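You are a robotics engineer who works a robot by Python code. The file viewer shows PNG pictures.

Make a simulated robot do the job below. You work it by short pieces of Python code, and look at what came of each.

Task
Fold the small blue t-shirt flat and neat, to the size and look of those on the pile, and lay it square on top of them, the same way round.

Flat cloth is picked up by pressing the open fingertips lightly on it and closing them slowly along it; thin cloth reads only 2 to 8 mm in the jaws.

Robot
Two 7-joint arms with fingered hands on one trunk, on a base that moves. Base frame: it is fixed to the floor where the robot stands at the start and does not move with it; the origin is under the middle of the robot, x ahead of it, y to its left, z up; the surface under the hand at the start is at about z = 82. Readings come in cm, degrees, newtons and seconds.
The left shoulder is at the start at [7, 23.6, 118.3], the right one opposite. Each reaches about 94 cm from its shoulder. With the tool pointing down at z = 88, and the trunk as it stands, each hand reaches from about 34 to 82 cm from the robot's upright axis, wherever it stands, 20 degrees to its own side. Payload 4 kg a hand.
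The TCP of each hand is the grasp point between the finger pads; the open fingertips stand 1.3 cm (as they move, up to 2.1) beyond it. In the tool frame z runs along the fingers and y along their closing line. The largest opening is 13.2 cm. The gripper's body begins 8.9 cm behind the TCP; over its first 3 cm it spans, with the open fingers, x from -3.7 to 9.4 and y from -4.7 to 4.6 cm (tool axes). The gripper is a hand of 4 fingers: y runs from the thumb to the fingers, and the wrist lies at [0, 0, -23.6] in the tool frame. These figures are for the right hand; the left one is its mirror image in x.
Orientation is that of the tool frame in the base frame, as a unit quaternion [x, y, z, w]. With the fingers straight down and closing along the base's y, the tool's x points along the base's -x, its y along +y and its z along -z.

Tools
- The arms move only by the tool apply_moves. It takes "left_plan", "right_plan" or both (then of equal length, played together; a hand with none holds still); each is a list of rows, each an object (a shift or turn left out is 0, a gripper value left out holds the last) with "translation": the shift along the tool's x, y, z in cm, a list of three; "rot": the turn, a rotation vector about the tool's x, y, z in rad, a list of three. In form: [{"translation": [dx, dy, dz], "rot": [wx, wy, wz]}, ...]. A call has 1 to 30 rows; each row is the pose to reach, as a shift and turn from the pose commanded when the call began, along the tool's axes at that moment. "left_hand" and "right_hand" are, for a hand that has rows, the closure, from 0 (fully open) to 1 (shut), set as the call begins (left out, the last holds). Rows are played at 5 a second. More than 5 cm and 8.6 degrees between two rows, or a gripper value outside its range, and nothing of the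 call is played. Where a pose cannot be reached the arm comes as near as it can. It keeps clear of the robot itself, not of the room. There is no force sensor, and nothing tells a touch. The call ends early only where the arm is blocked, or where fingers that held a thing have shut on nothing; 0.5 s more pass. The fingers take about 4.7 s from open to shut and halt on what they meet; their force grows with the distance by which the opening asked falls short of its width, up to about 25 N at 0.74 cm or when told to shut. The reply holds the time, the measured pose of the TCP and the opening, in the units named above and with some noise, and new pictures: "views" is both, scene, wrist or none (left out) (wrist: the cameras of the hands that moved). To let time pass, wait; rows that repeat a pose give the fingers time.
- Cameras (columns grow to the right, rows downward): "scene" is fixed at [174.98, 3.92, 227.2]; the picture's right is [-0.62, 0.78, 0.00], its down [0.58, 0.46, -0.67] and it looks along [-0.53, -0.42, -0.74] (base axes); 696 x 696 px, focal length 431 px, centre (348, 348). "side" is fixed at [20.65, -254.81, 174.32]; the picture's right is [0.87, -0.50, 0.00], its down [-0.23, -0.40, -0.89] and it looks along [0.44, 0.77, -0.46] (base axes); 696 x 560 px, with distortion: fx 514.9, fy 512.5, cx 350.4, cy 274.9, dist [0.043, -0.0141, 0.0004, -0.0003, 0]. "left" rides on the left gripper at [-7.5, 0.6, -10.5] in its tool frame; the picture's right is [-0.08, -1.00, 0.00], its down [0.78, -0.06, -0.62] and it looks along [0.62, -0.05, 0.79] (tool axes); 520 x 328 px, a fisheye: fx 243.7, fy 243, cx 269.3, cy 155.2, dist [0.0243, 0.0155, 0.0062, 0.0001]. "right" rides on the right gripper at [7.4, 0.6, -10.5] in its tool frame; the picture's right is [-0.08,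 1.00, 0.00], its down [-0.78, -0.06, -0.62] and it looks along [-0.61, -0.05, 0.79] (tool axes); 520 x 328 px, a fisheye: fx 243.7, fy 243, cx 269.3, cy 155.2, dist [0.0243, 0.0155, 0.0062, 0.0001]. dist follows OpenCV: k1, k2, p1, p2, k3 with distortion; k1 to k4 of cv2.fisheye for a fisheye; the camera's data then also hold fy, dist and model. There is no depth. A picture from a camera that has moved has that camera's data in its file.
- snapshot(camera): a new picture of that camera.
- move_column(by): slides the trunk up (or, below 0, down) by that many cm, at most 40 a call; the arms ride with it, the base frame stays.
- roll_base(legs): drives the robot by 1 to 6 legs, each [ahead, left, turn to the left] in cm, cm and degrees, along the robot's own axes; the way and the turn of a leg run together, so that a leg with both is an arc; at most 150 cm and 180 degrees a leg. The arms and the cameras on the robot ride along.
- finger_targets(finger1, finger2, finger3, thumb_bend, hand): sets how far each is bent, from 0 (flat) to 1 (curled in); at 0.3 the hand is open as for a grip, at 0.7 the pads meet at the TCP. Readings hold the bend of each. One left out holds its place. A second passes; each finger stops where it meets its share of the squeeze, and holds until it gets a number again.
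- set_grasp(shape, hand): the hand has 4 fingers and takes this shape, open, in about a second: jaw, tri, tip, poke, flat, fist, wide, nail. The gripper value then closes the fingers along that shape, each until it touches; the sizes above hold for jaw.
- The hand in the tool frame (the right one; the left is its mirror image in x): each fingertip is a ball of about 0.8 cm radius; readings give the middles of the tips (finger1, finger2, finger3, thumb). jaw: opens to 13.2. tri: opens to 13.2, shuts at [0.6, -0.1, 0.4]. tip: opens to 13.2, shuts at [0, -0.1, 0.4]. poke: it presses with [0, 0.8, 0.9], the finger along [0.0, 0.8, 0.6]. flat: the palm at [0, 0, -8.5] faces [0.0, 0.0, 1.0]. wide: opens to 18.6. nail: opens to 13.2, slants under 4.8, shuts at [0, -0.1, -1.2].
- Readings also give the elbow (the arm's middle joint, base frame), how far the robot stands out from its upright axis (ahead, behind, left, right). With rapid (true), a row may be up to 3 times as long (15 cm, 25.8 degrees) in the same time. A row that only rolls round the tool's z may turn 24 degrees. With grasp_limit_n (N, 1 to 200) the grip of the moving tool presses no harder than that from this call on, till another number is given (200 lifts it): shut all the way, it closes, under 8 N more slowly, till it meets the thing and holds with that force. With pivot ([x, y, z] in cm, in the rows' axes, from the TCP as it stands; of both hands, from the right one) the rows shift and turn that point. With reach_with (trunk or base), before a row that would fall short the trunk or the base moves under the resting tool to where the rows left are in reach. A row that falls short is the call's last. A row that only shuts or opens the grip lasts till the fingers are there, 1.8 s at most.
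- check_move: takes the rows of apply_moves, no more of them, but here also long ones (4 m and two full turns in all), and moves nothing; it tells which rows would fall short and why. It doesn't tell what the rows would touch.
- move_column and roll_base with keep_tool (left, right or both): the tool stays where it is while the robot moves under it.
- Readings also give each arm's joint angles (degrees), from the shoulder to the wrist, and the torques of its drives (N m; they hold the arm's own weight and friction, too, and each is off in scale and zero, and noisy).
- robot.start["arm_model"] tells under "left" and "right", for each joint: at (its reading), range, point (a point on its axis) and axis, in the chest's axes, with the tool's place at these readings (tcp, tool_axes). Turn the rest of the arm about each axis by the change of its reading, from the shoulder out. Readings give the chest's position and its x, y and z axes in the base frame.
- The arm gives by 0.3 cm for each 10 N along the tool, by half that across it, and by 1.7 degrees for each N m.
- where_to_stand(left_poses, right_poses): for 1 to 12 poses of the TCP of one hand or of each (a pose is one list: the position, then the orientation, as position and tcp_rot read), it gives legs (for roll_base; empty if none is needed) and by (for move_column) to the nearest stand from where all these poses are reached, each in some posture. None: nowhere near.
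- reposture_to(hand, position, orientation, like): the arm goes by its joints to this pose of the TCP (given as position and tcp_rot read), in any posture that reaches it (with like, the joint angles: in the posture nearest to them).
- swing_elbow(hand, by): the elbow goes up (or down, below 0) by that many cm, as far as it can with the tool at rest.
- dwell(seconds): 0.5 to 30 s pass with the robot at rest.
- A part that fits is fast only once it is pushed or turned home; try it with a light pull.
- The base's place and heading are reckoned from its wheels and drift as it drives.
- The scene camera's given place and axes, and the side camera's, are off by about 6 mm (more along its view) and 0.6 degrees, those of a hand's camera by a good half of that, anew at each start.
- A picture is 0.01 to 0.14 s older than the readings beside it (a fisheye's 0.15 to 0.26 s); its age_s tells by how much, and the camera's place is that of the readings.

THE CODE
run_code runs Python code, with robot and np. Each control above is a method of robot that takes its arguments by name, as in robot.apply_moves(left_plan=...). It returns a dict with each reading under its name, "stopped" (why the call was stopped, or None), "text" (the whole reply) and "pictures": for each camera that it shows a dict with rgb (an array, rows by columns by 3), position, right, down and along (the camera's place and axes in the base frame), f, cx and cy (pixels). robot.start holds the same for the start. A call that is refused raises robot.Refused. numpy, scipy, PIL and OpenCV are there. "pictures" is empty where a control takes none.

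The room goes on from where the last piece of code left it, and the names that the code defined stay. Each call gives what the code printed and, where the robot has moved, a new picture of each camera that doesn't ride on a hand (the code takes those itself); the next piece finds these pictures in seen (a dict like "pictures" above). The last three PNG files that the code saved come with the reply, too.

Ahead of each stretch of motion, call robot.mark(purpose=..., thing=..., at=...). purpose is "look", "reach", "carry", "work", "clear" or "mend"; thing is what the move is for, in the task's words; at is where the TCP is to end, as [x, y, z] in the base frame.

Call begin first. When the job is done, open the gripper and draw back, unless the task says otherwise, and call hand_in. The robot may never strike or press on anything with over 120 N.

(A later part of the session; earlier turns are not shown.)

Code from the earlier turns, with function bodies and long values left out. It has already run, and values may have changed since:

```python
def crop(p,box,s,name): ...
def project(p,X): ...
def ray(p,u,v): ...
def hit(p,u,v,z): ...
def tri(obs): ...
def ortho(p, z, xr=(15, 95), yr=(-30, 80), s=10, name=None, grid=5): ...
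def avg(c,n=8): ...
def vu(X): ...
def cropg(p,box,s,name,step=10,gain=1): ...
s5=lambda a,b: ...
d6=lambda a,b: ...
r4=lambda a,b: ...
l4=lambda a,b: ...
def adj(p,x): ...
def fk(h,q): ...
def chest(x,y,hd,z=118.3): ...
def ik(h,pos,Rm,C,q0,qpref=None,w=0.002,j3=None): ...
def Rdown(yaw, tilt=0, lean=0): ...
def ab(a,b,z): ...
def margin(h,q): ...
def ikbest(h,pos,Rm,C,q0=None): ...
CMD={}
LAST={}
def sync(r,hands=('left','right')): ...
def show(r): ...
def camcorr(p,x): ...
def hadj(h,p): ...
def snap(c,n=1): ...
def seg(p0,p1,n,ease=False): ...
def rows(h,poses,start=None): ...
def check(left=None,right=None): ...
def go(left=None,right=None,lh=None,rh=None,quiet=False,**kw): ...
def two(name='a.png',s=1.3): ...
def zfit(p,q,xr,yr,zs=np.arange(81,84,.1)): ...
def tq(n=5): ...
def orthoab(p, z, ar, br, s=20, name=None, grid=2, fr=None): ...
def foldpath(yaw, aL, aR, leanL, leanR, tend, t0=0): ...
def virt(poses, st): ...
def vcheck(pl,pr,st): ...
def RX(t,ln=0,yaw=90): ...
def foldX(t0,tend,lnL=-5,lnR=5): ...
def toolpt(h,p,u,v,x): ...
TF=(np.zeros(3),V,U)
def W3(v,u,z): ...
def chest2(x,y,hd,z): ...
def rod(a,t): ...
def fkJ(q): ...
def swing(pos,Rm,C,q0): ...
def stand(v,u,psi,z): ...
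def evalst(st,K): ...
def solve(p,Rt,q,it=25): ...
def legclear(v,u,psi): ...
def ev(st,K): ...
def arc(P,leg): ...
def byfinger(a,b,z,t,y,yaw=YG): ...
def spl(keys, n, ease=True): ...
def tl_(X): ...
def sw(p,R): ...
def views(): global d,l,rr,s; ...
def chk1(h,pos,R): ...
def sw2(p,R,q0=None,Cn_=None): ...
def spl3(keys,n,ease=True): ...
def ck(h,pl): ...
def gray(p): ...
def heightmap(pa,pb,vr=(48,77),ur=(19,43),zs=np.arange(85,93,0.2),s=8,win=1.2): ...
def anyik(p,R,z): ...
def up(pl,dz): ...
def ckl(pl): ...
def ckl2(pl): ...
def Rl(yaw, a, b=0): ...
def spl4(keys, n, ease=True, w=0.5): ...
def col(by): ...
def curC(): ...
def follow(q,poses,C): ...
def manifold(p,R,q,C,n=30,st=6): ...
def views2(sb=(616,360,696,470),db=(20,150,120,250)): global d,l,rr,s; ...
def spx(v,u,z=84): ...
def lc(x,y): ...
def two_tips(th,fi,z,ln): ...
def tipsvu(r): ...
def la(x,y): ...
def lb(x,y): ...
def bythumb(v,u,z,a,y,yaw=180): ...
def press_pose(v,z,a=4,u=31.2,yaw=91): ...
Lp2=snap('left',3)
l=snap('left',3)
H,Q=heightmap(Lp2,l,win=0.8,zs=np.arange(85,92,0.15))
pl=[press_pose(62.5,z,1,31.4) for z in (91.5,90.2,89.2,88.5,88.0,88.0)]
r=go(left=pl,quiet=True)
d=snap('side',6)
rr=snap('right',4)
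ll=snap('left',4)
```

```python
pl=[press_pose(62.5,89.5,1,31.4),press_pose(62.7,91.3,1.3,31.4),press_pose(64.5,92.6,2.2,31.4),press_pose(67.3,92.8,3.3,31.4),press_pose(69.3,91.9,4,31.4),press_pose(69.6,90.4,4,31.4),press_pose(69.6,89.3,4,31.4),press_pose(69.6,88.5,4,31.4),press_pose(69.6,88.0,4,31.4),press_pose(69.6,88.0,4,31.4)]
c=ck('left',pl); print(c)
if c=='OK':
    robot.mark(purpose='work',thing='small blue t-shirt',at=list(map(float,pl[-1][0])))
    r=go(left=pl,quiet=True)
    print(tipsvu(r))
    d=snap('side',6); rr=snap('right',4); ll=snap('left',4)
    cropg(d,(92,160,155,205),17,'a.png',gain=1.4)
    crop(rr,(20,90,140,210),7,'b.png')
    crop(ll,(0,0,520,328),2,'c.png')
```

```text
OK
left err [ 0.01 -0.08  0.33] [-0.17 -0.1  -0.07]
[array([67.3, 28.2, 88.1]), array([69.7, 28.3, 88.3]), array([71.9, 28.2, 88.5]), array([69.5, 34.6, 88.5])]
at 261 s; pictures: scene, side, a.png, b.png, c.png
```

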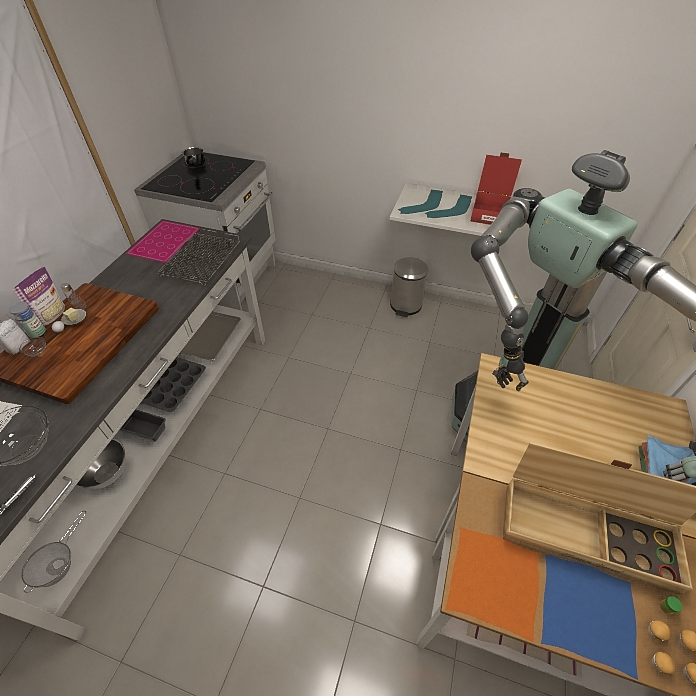

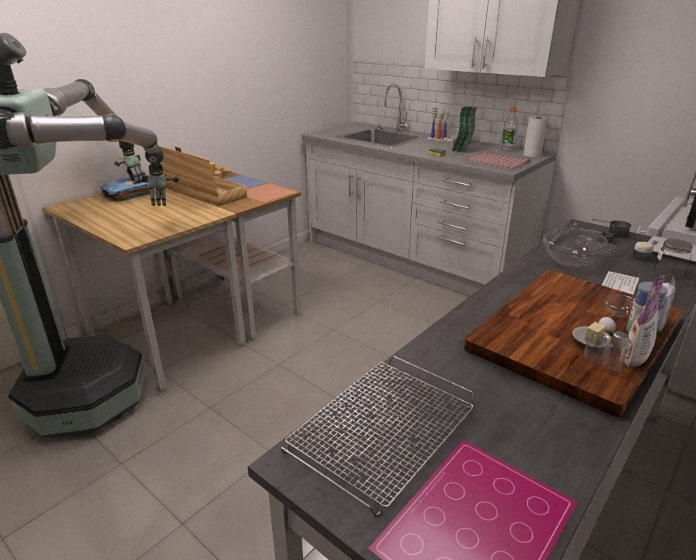

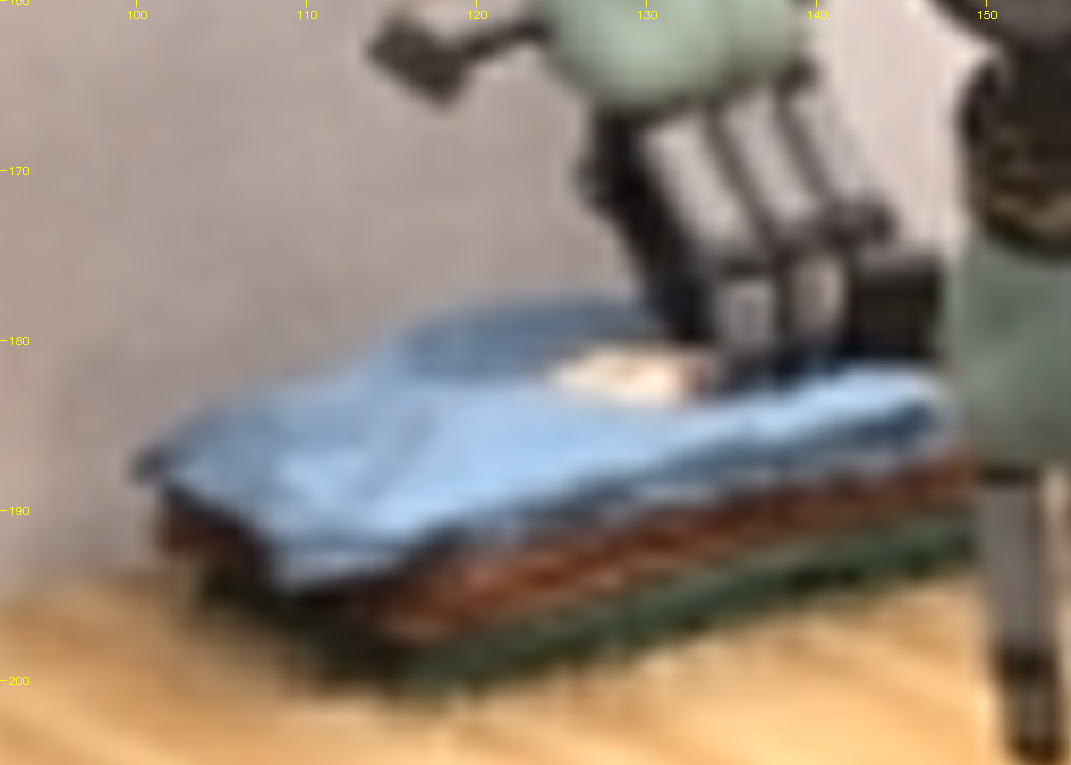

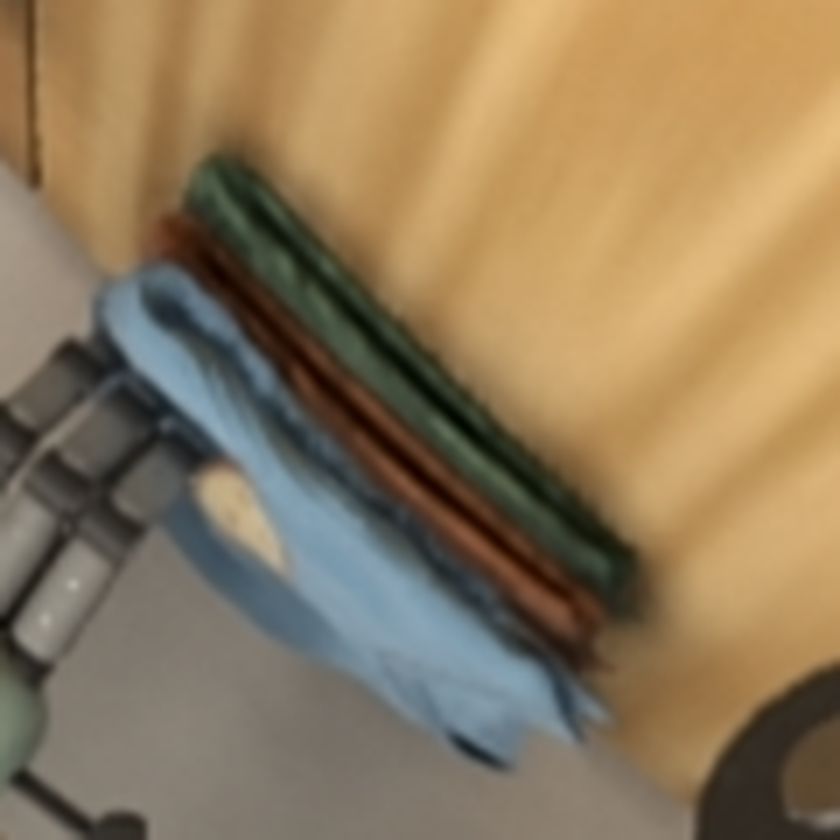

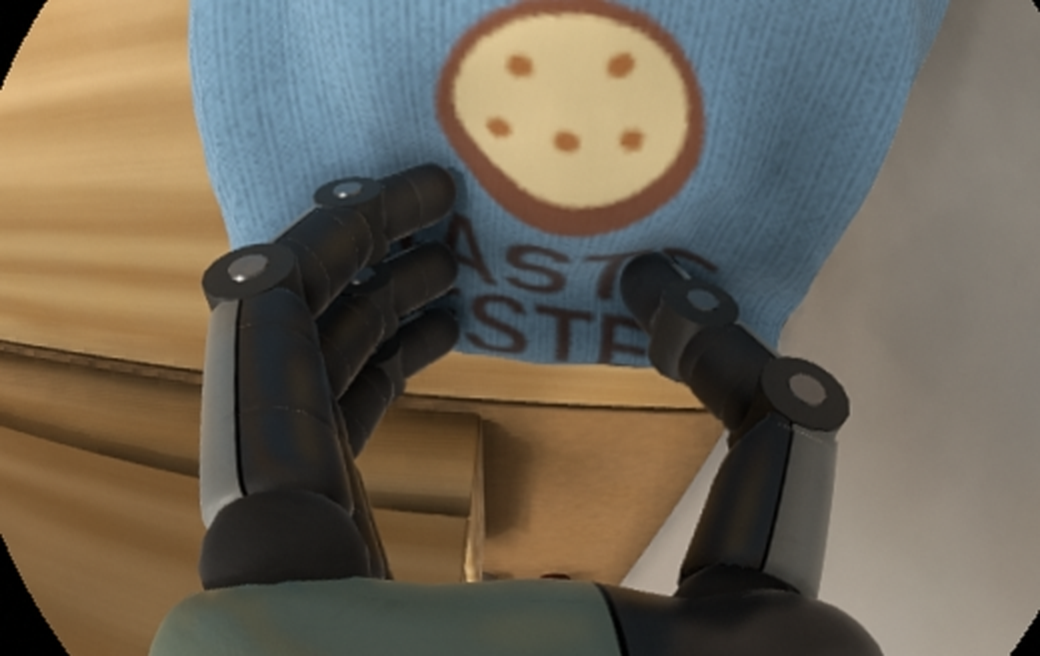

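```python
pl=[press_pose(69.6,89.3,4,31.4),press_pose(69.5,91.2,4,31.4),press_pose(68.5,93.5,3.5,31.3),press_pose(66,95.6,2.5,31),press_pose(63,97,1,30.6)]
c=ck('left',pl); print(c)
if c=='OK':
    robot.mark(purpose='clear',thing='small blue t-shirt',at=list(map(float,pl[-1][0])))
    r=go(left=pl,quiet=True)
    print(tipsvu(r))
    d=snap('side',6); rr=snap('right',4); ll=snap('left',4)
    cropg(d,(92,160,155,205),17,'a.png',gain=1.4)
    crop(rr,(20,90,140,210),7,'b.png')
    crop(ll,(0,0,520,328),2,'c.png')
```

```text
OK
left err [-0.06 -0.1   0.16] [-0.04 -0.05  0.17]
[array([60.6, 27.4, 97.1]), array([63. , 27.5, 97.1]), array([65.3, 27.4, 97.2]), array([62.8, 33.8, 97.2])]
at 262 s; pictures: scene, side, a.png, b.png, c.png
```

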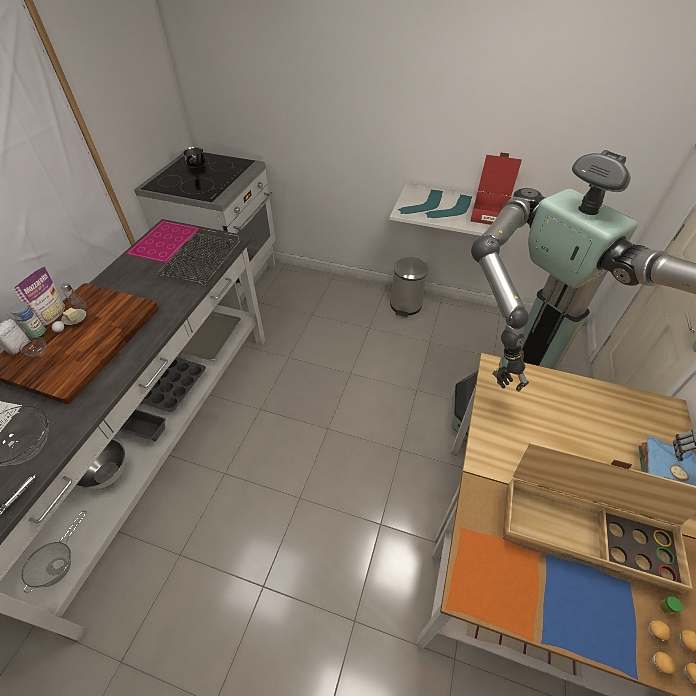

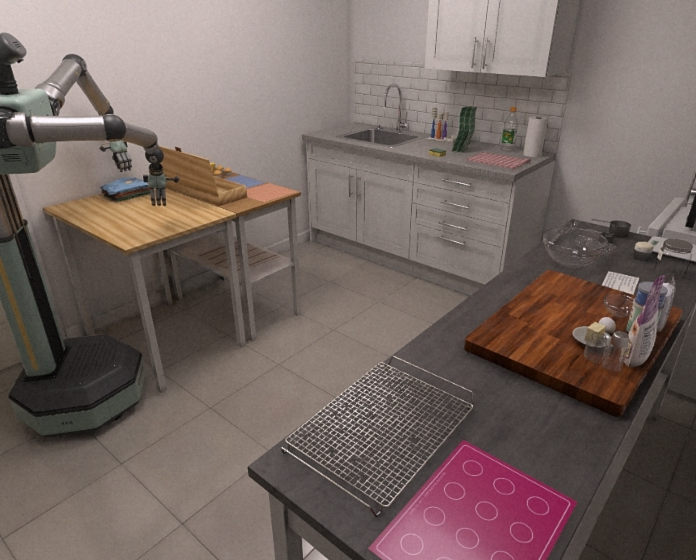

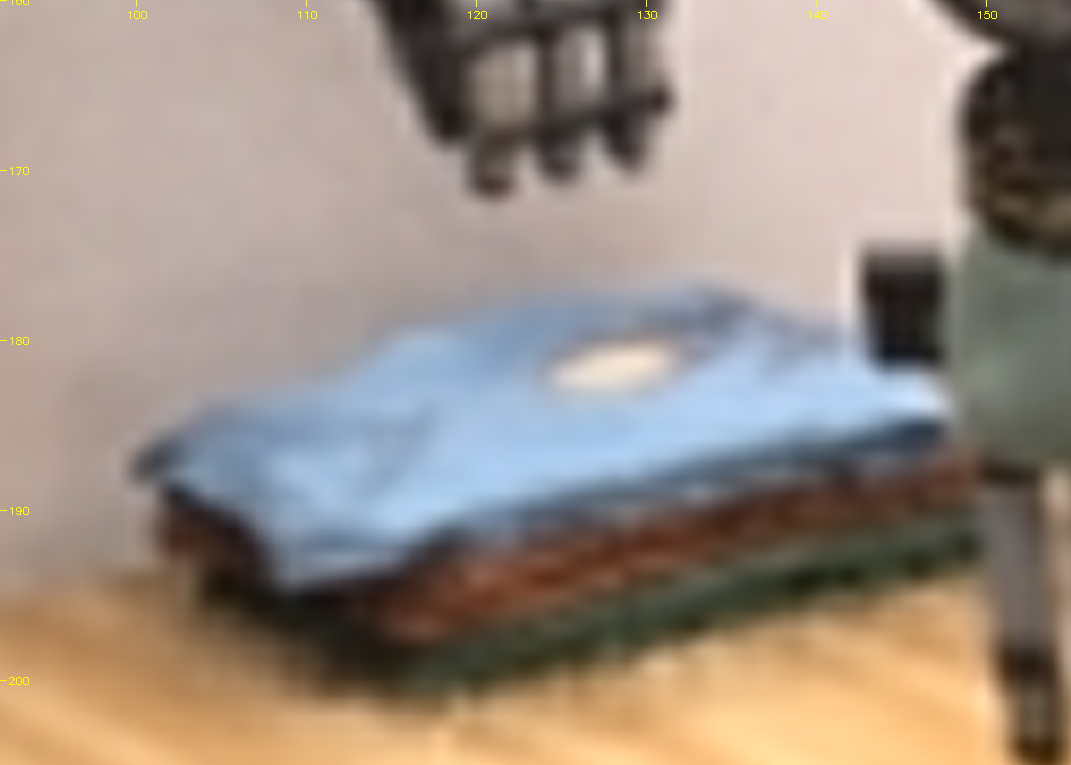

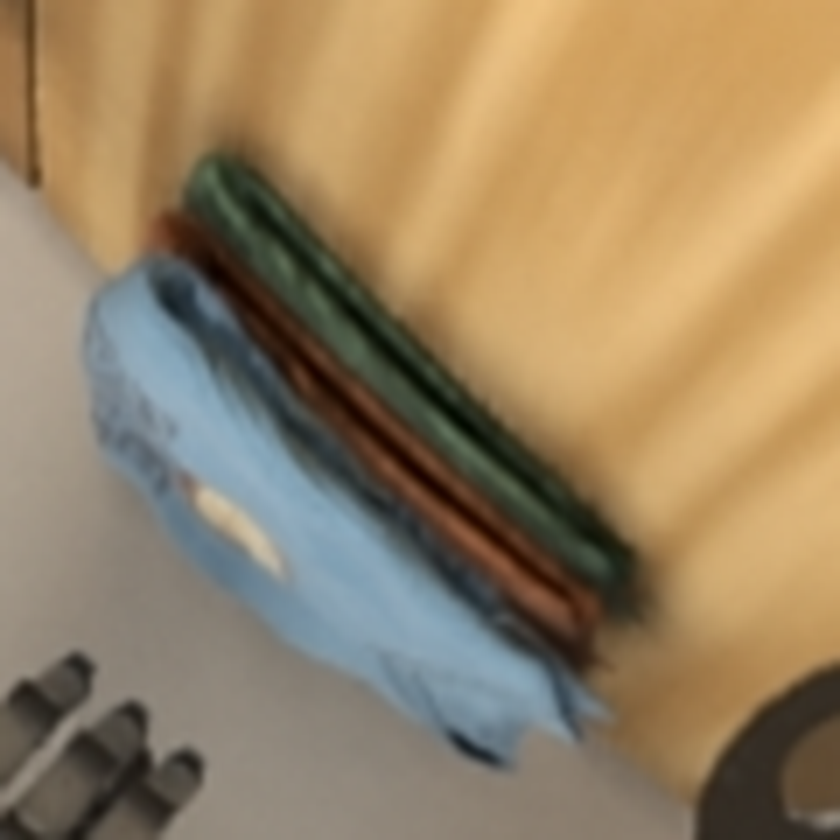

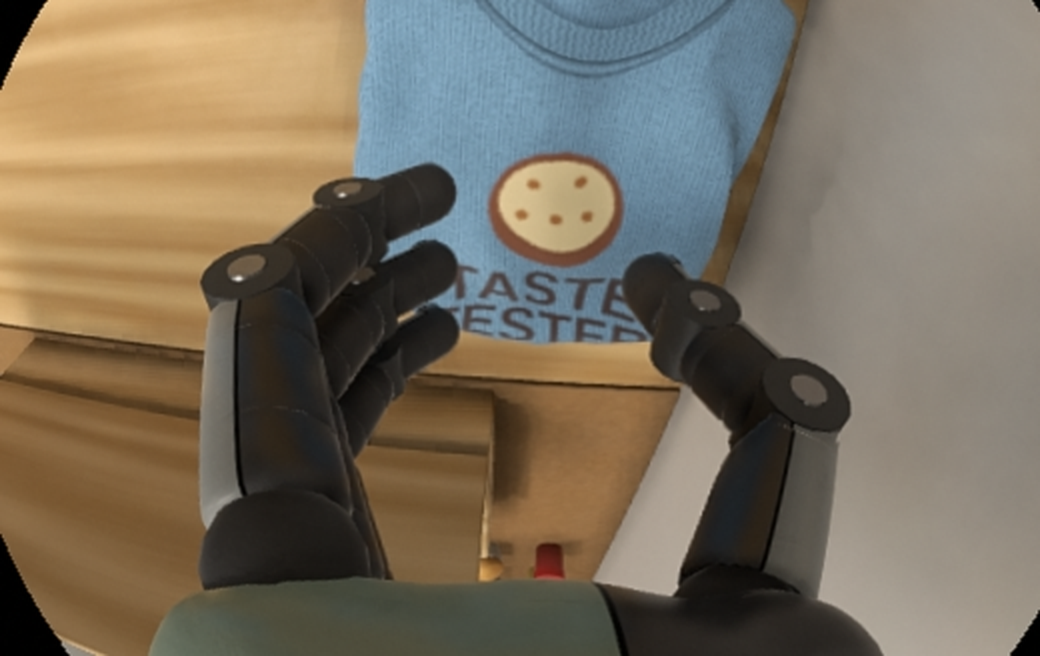

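```python
lA=ll
pl=[press_pose(60.5,98,0,30.2),press_pose(57.5,98.8,-1,29.6),press_pose(54.5,99.3,-2,29)]
c=ck('left',pl); print(c)
if c=='OK':
    robot.mark(purpose='clear',thing='small blue t-shirt',at=list(map(float,pl[-1][0])))
    r=go(left=pl,lh=0.0,quiet=True)
    print(tipsvu(r))
    lB=snap('left',4)
    crop(lB,(0,0,520,328),2,'c.png')
    H,Q=heightmap(lA,lB)
    vs=77-(np.arange(H.shape[0])+.5)/8; us=43-(np.arange(H.shape[1])+.5)/8
    print('     ',' '.join('%5d'%u for u in range(41,21,-2)))
    for v in range(73,50,-2):
        i=np.abs(vs-v).argmin()
        print('%5d'%v,' '.join(('%5.1f'%H[i,np.abs(us-u).argmin()] if Q[i,np.abs(us-u).argmin()]>.6 else '    .') for u in range(41,21,-2)))
    orthoab(lB,88.5,(46,78),(17,45),25,'a.png',2,TF)
```

```text
OK
left err [-0.11 -0.16  0.21] [ 0.05 -0.37  0.05]
[array([52.2, 21.4, 99.4]), array([54.5, 21.5, 99.4]), array([56.7, 21.5, 99.4]), array([54.2, 36.3, 99.4])]
         41    39    37    35    33    31    29    27    25    23
   73     .     .     .  88.2  88.2  88.4     .     .     .     .
   71     .     .     .  88.6  88.6  88.6  88.6     .     .     .
   69     .     .     .     .  88.8  88.6  88.8     .     .     .
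   67  85.0  85.0     .     .  88.8  88.8  88.8     .     .     .
   65  86.6  87.0  86.8  88.6  88.8  88.8  88.8     .     .     .
   63  86.6  88.4  88.4  88.2  88.6  88.8  88.8     .     .     .
   61  86.4  88.0  88.6  88.2  88.4  88.8  88.8     .     .     .
   59  86.6  88.0  88.0  88.0     .     .     .     .     .     .
   57  87.6  89.8     .     .     .     .     .     .     .     .
   55     .     .     .     .     .     .     .     .     .     .
   53     .     .     .     .     .     .     .     .     .     .
   51     .     .     .     .     .     .     .     .     .     .
at 264 s; pictures: scene, side, c.png, a.png
```

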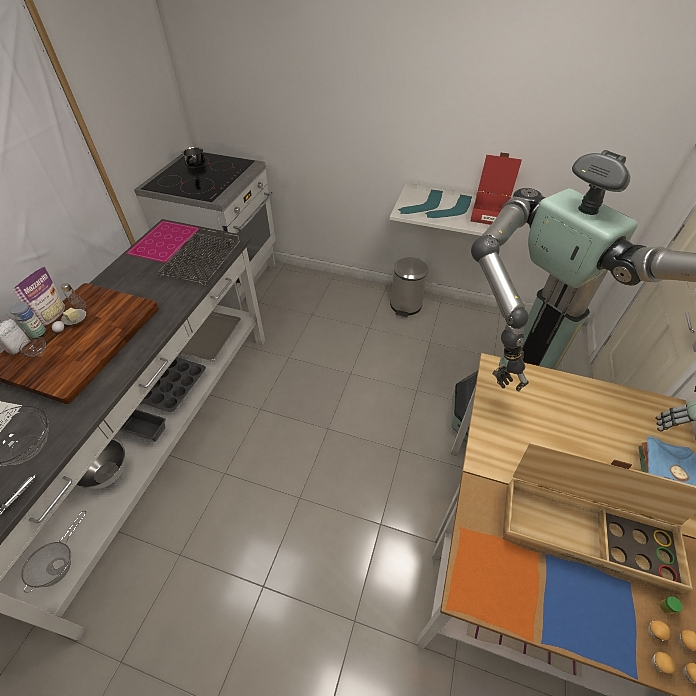

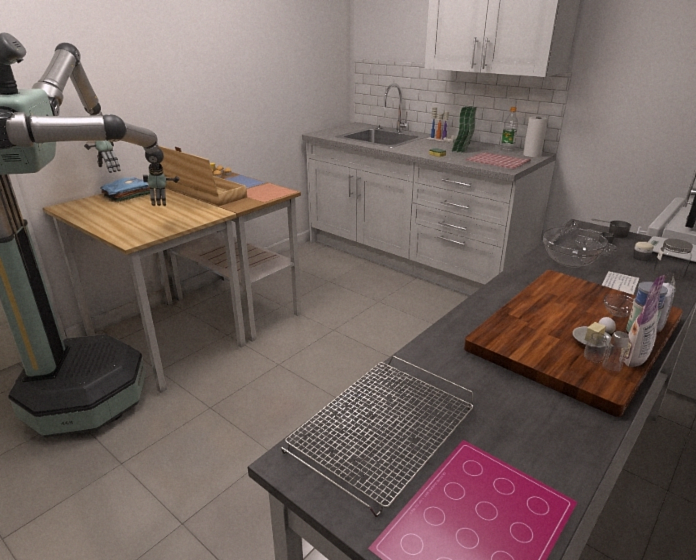

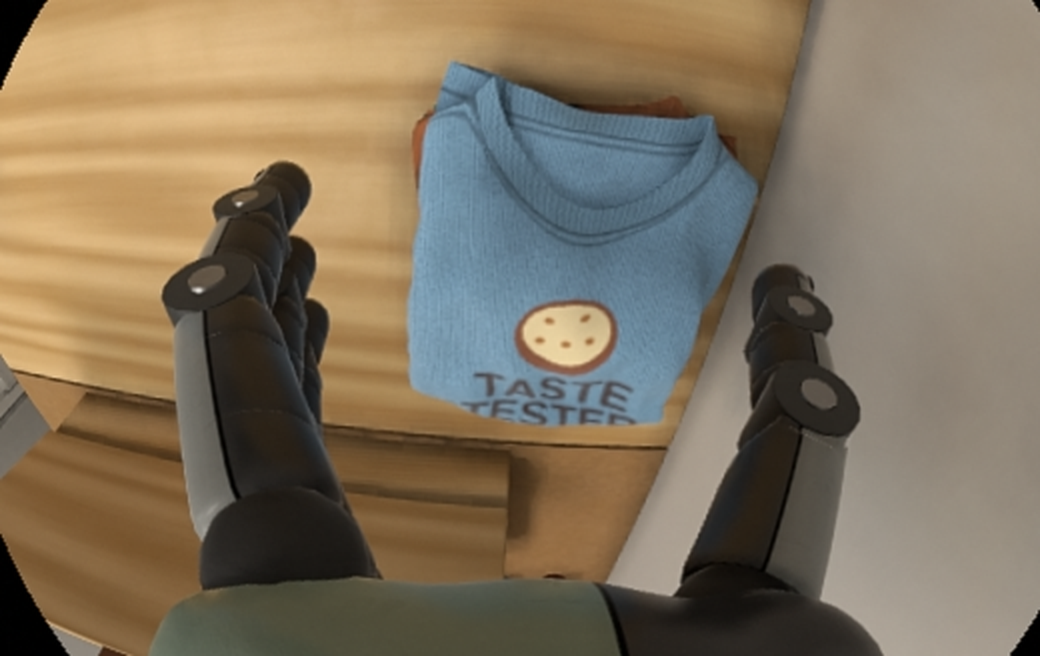

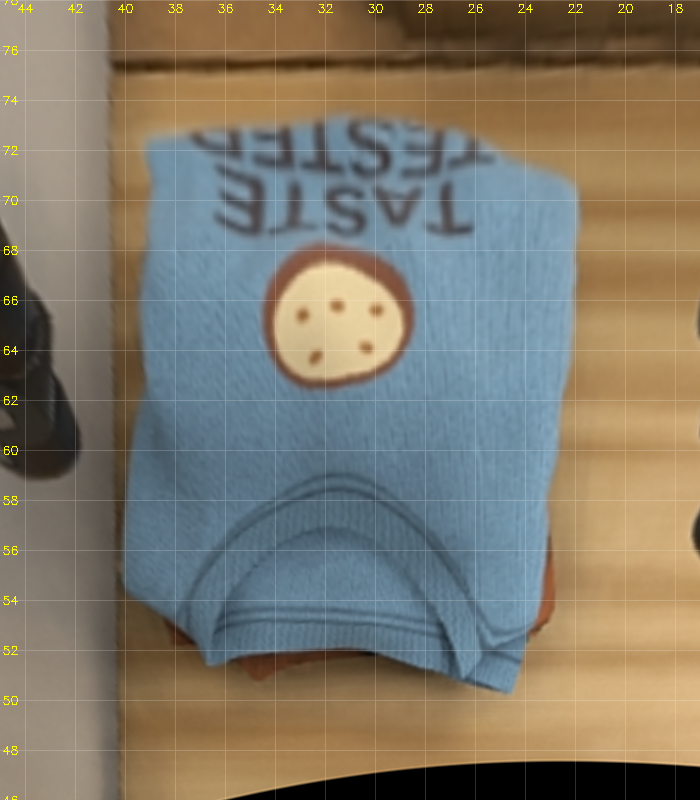

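```python
lB=snap('left',8); d=snap('side',8); rr=snap('right',8); s=snap('scene',8)
crop(lB,(190,15,390,125),5,'a.png')
crop(rr,(20,90,140,210),7,'b.png')
cropg(s,(625,420,696,495),12,'c.png',gain=1.2)
print(vu(np.array(lB['position'])), vu(np.array(rr['position'])))
```

```text
[ 47.24  28.21 110.63] [ 55.07 -34.26 104.18]
at 264 s; pictures: a.png, b.png, c.png
```

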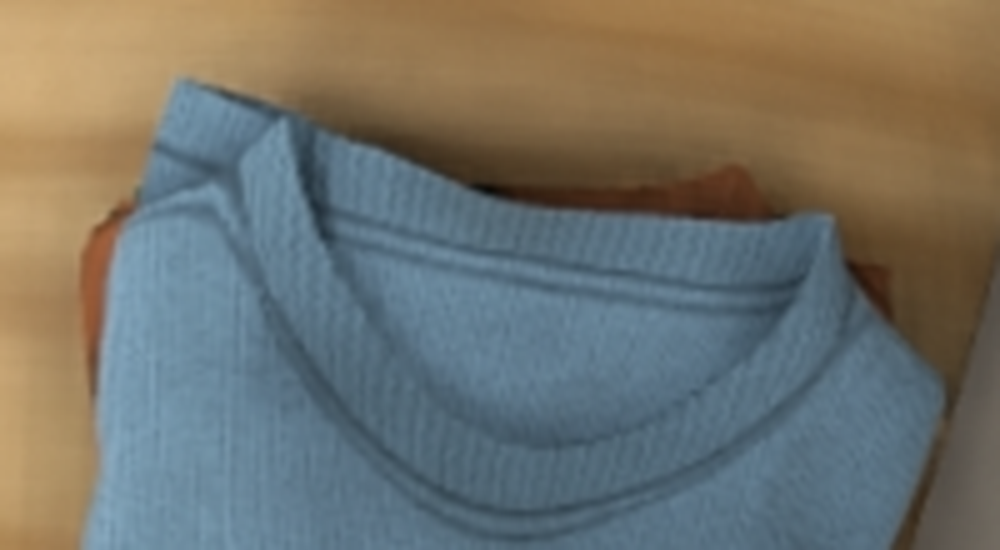

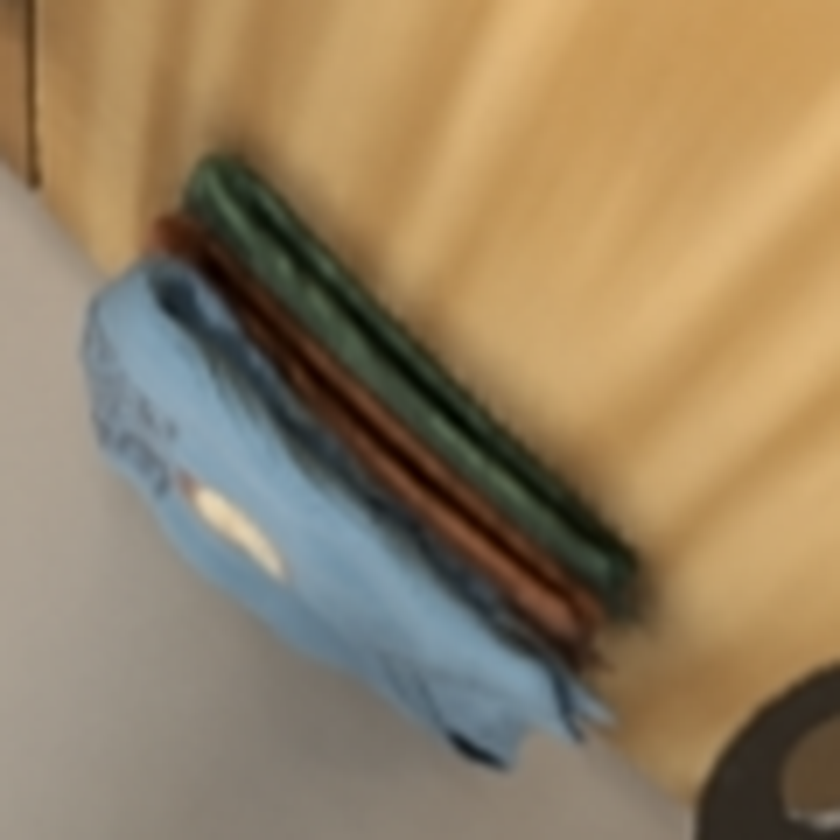

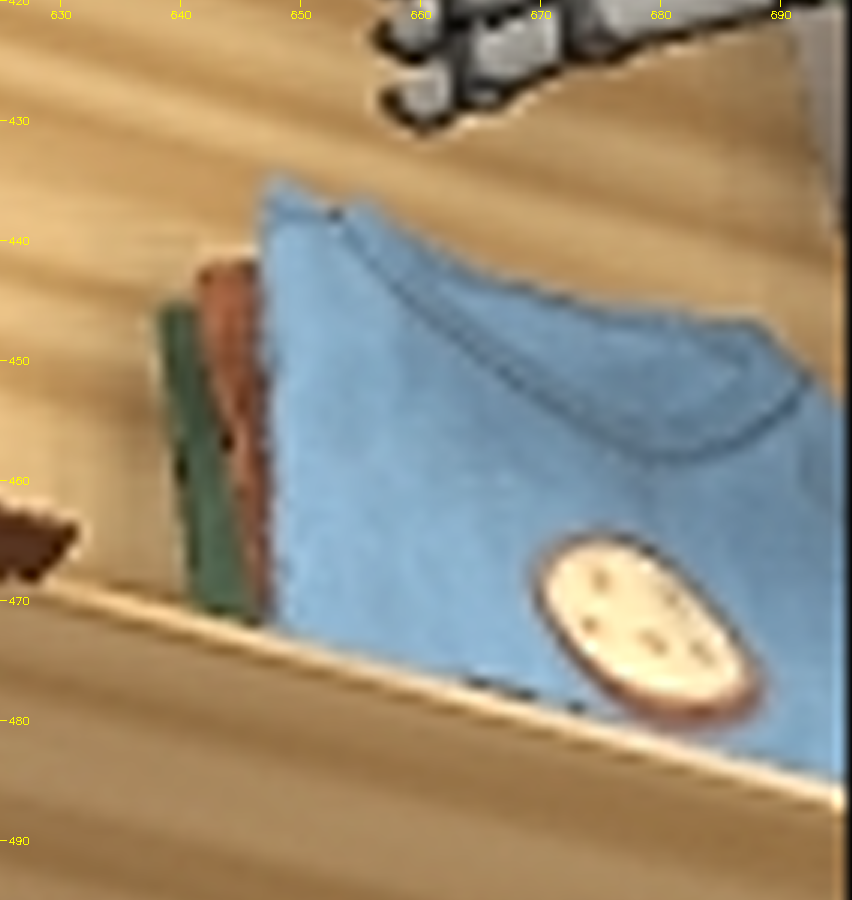

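```python
pl=[press_pose(52.5,99.8,-2.5,28.2),press_pose(49.5,100.6,-3.2,26.8),press_pose(46.5,101.4,-4,25.3),press_pose(44,102,-4.6,24.2),press_pose(43,102.2,-5,23.8)]
p0,R0=CMD['right']
Vv=W3(1,0,0)-W3(0,0,0)
pr=[(p0+t*(-7*Vv+np.array([0,0,4.])),R0) for t in (0.15,0.42,0.7,0.92,1.0)]
cl,cr=ck('left',pl),ck('right',pr); print(cl,cr,vu(p0))
if cl=='OK' and cr=='OK':
    robot.mark(purpose='clear',thing='small blue t-shirt',at=list(map(float,pl[-1][0])))
    r=go(left=pl,right=pr,rh=0.0,quiet=True)
    print(r['left_opening'] if 'left_opening' in r else [k for k in r])
    print({k:r[k] for k in r if 'open' in k})
    lC=snap('left',6); d=snap('side',8)
    crop(lC,(0,0,520,328),2,'c.png')
    cropg(d,(92,160,155,205),17,'a.png',gain=1.4)
    H,Q=heightmap(lB,lC)
    print('     ',' '.join('%5d'%u for u in range(41,21,-2)))
    for v in range(73,50,-2):
        i=np.abs(vs-v).argmin()
        print('%5d'%v,' '.join(('%5.1f'%H[i,np.abs(us-u).argmin()] if Q[i,np.abs(us-u).argmin()]>.6 else '    .') for u in range(41,21,-2)))
```

```text
OK OK [ 49.91 -27.07  95.17]
left err [-0.13 -0.1   0.13] [ 0.27 -0.19 -0.07]
right err [ 0.   -0.05  0.12] [0. 0. 0.]
13.2
{'left_opening': 13.2, 'right_opening': 11.2}
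         41    39    37    35    33    31    29    27    25    23
   73     .     .     .  87.8  87.8  88.0  88.0  88.2     .     .
   71     .     .  88.2  88.2  88.2  88.2  88.4  88.4  88.4  87.8
   69     .     .  88.4  88.4  88.4  88.4  88.6  88.6  88.6  88.0
   67  86.2  87.2  88.4  88.6  88.6  88.6  88.6  88.6  88.6  88.0
   65  86.6  87.4  88.2  88.4  88.6  88.8  88.8  88.6  88.6  88.0
   63     .  87.4  88.2  88.4  88.6  88.8  88.8  88.8  88.6  88.0
   61     .     .  88.0  88.4  88.6  88.8  88.8  88.8  88.0  87.8
   59     .     .  87.8  88.0  88.2  88.4  88.6  88.4  87.8  87.6
   57     .     .  88.0  88.0  88.2  88.6  88.6  88.2  87.4  87.4
   55     .     .  87.8  88.0  87.6  86.2  87.2  87.4  87.4  87.2
   53     .  86.6  86.8  86.8  86.6  86.4  86.2  86.8  87.2     .
   51     .     .  86.6  86.8  86.6  86.2  86.2     .     .     .
at 266 s; pictures: scene, side, c.png, a.png
```

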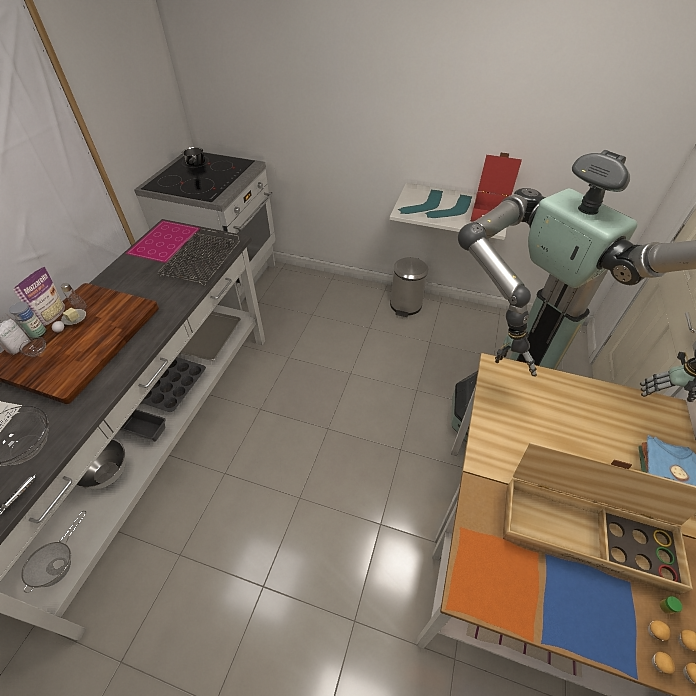

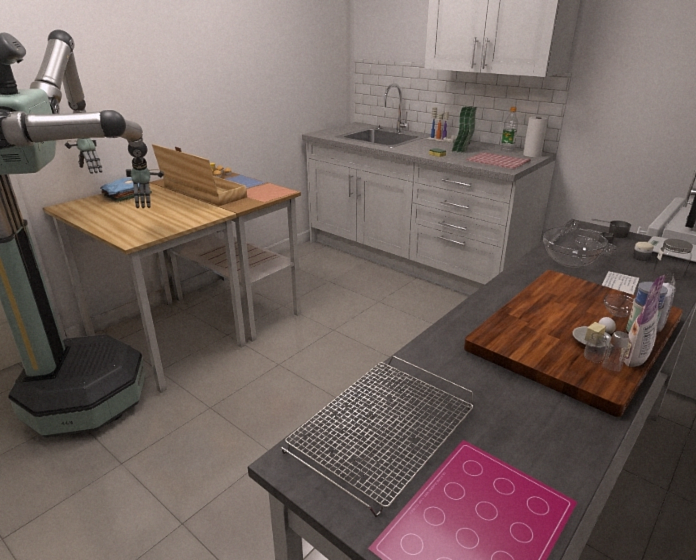

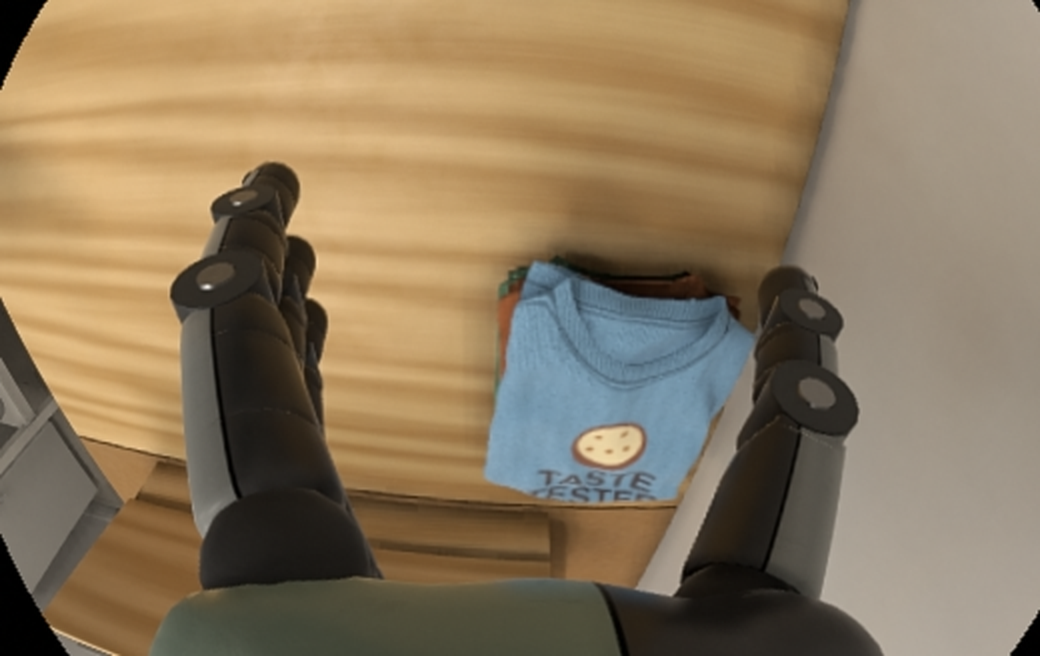

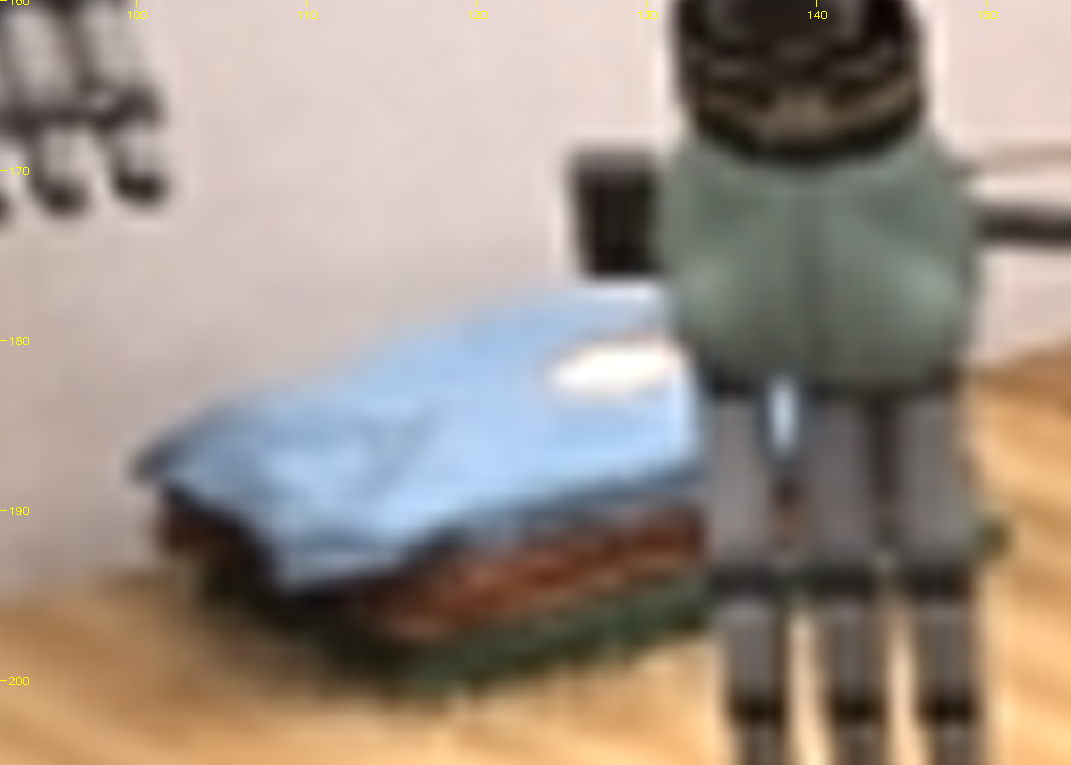

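Request:
hand_in()

```text
Handed in.
```

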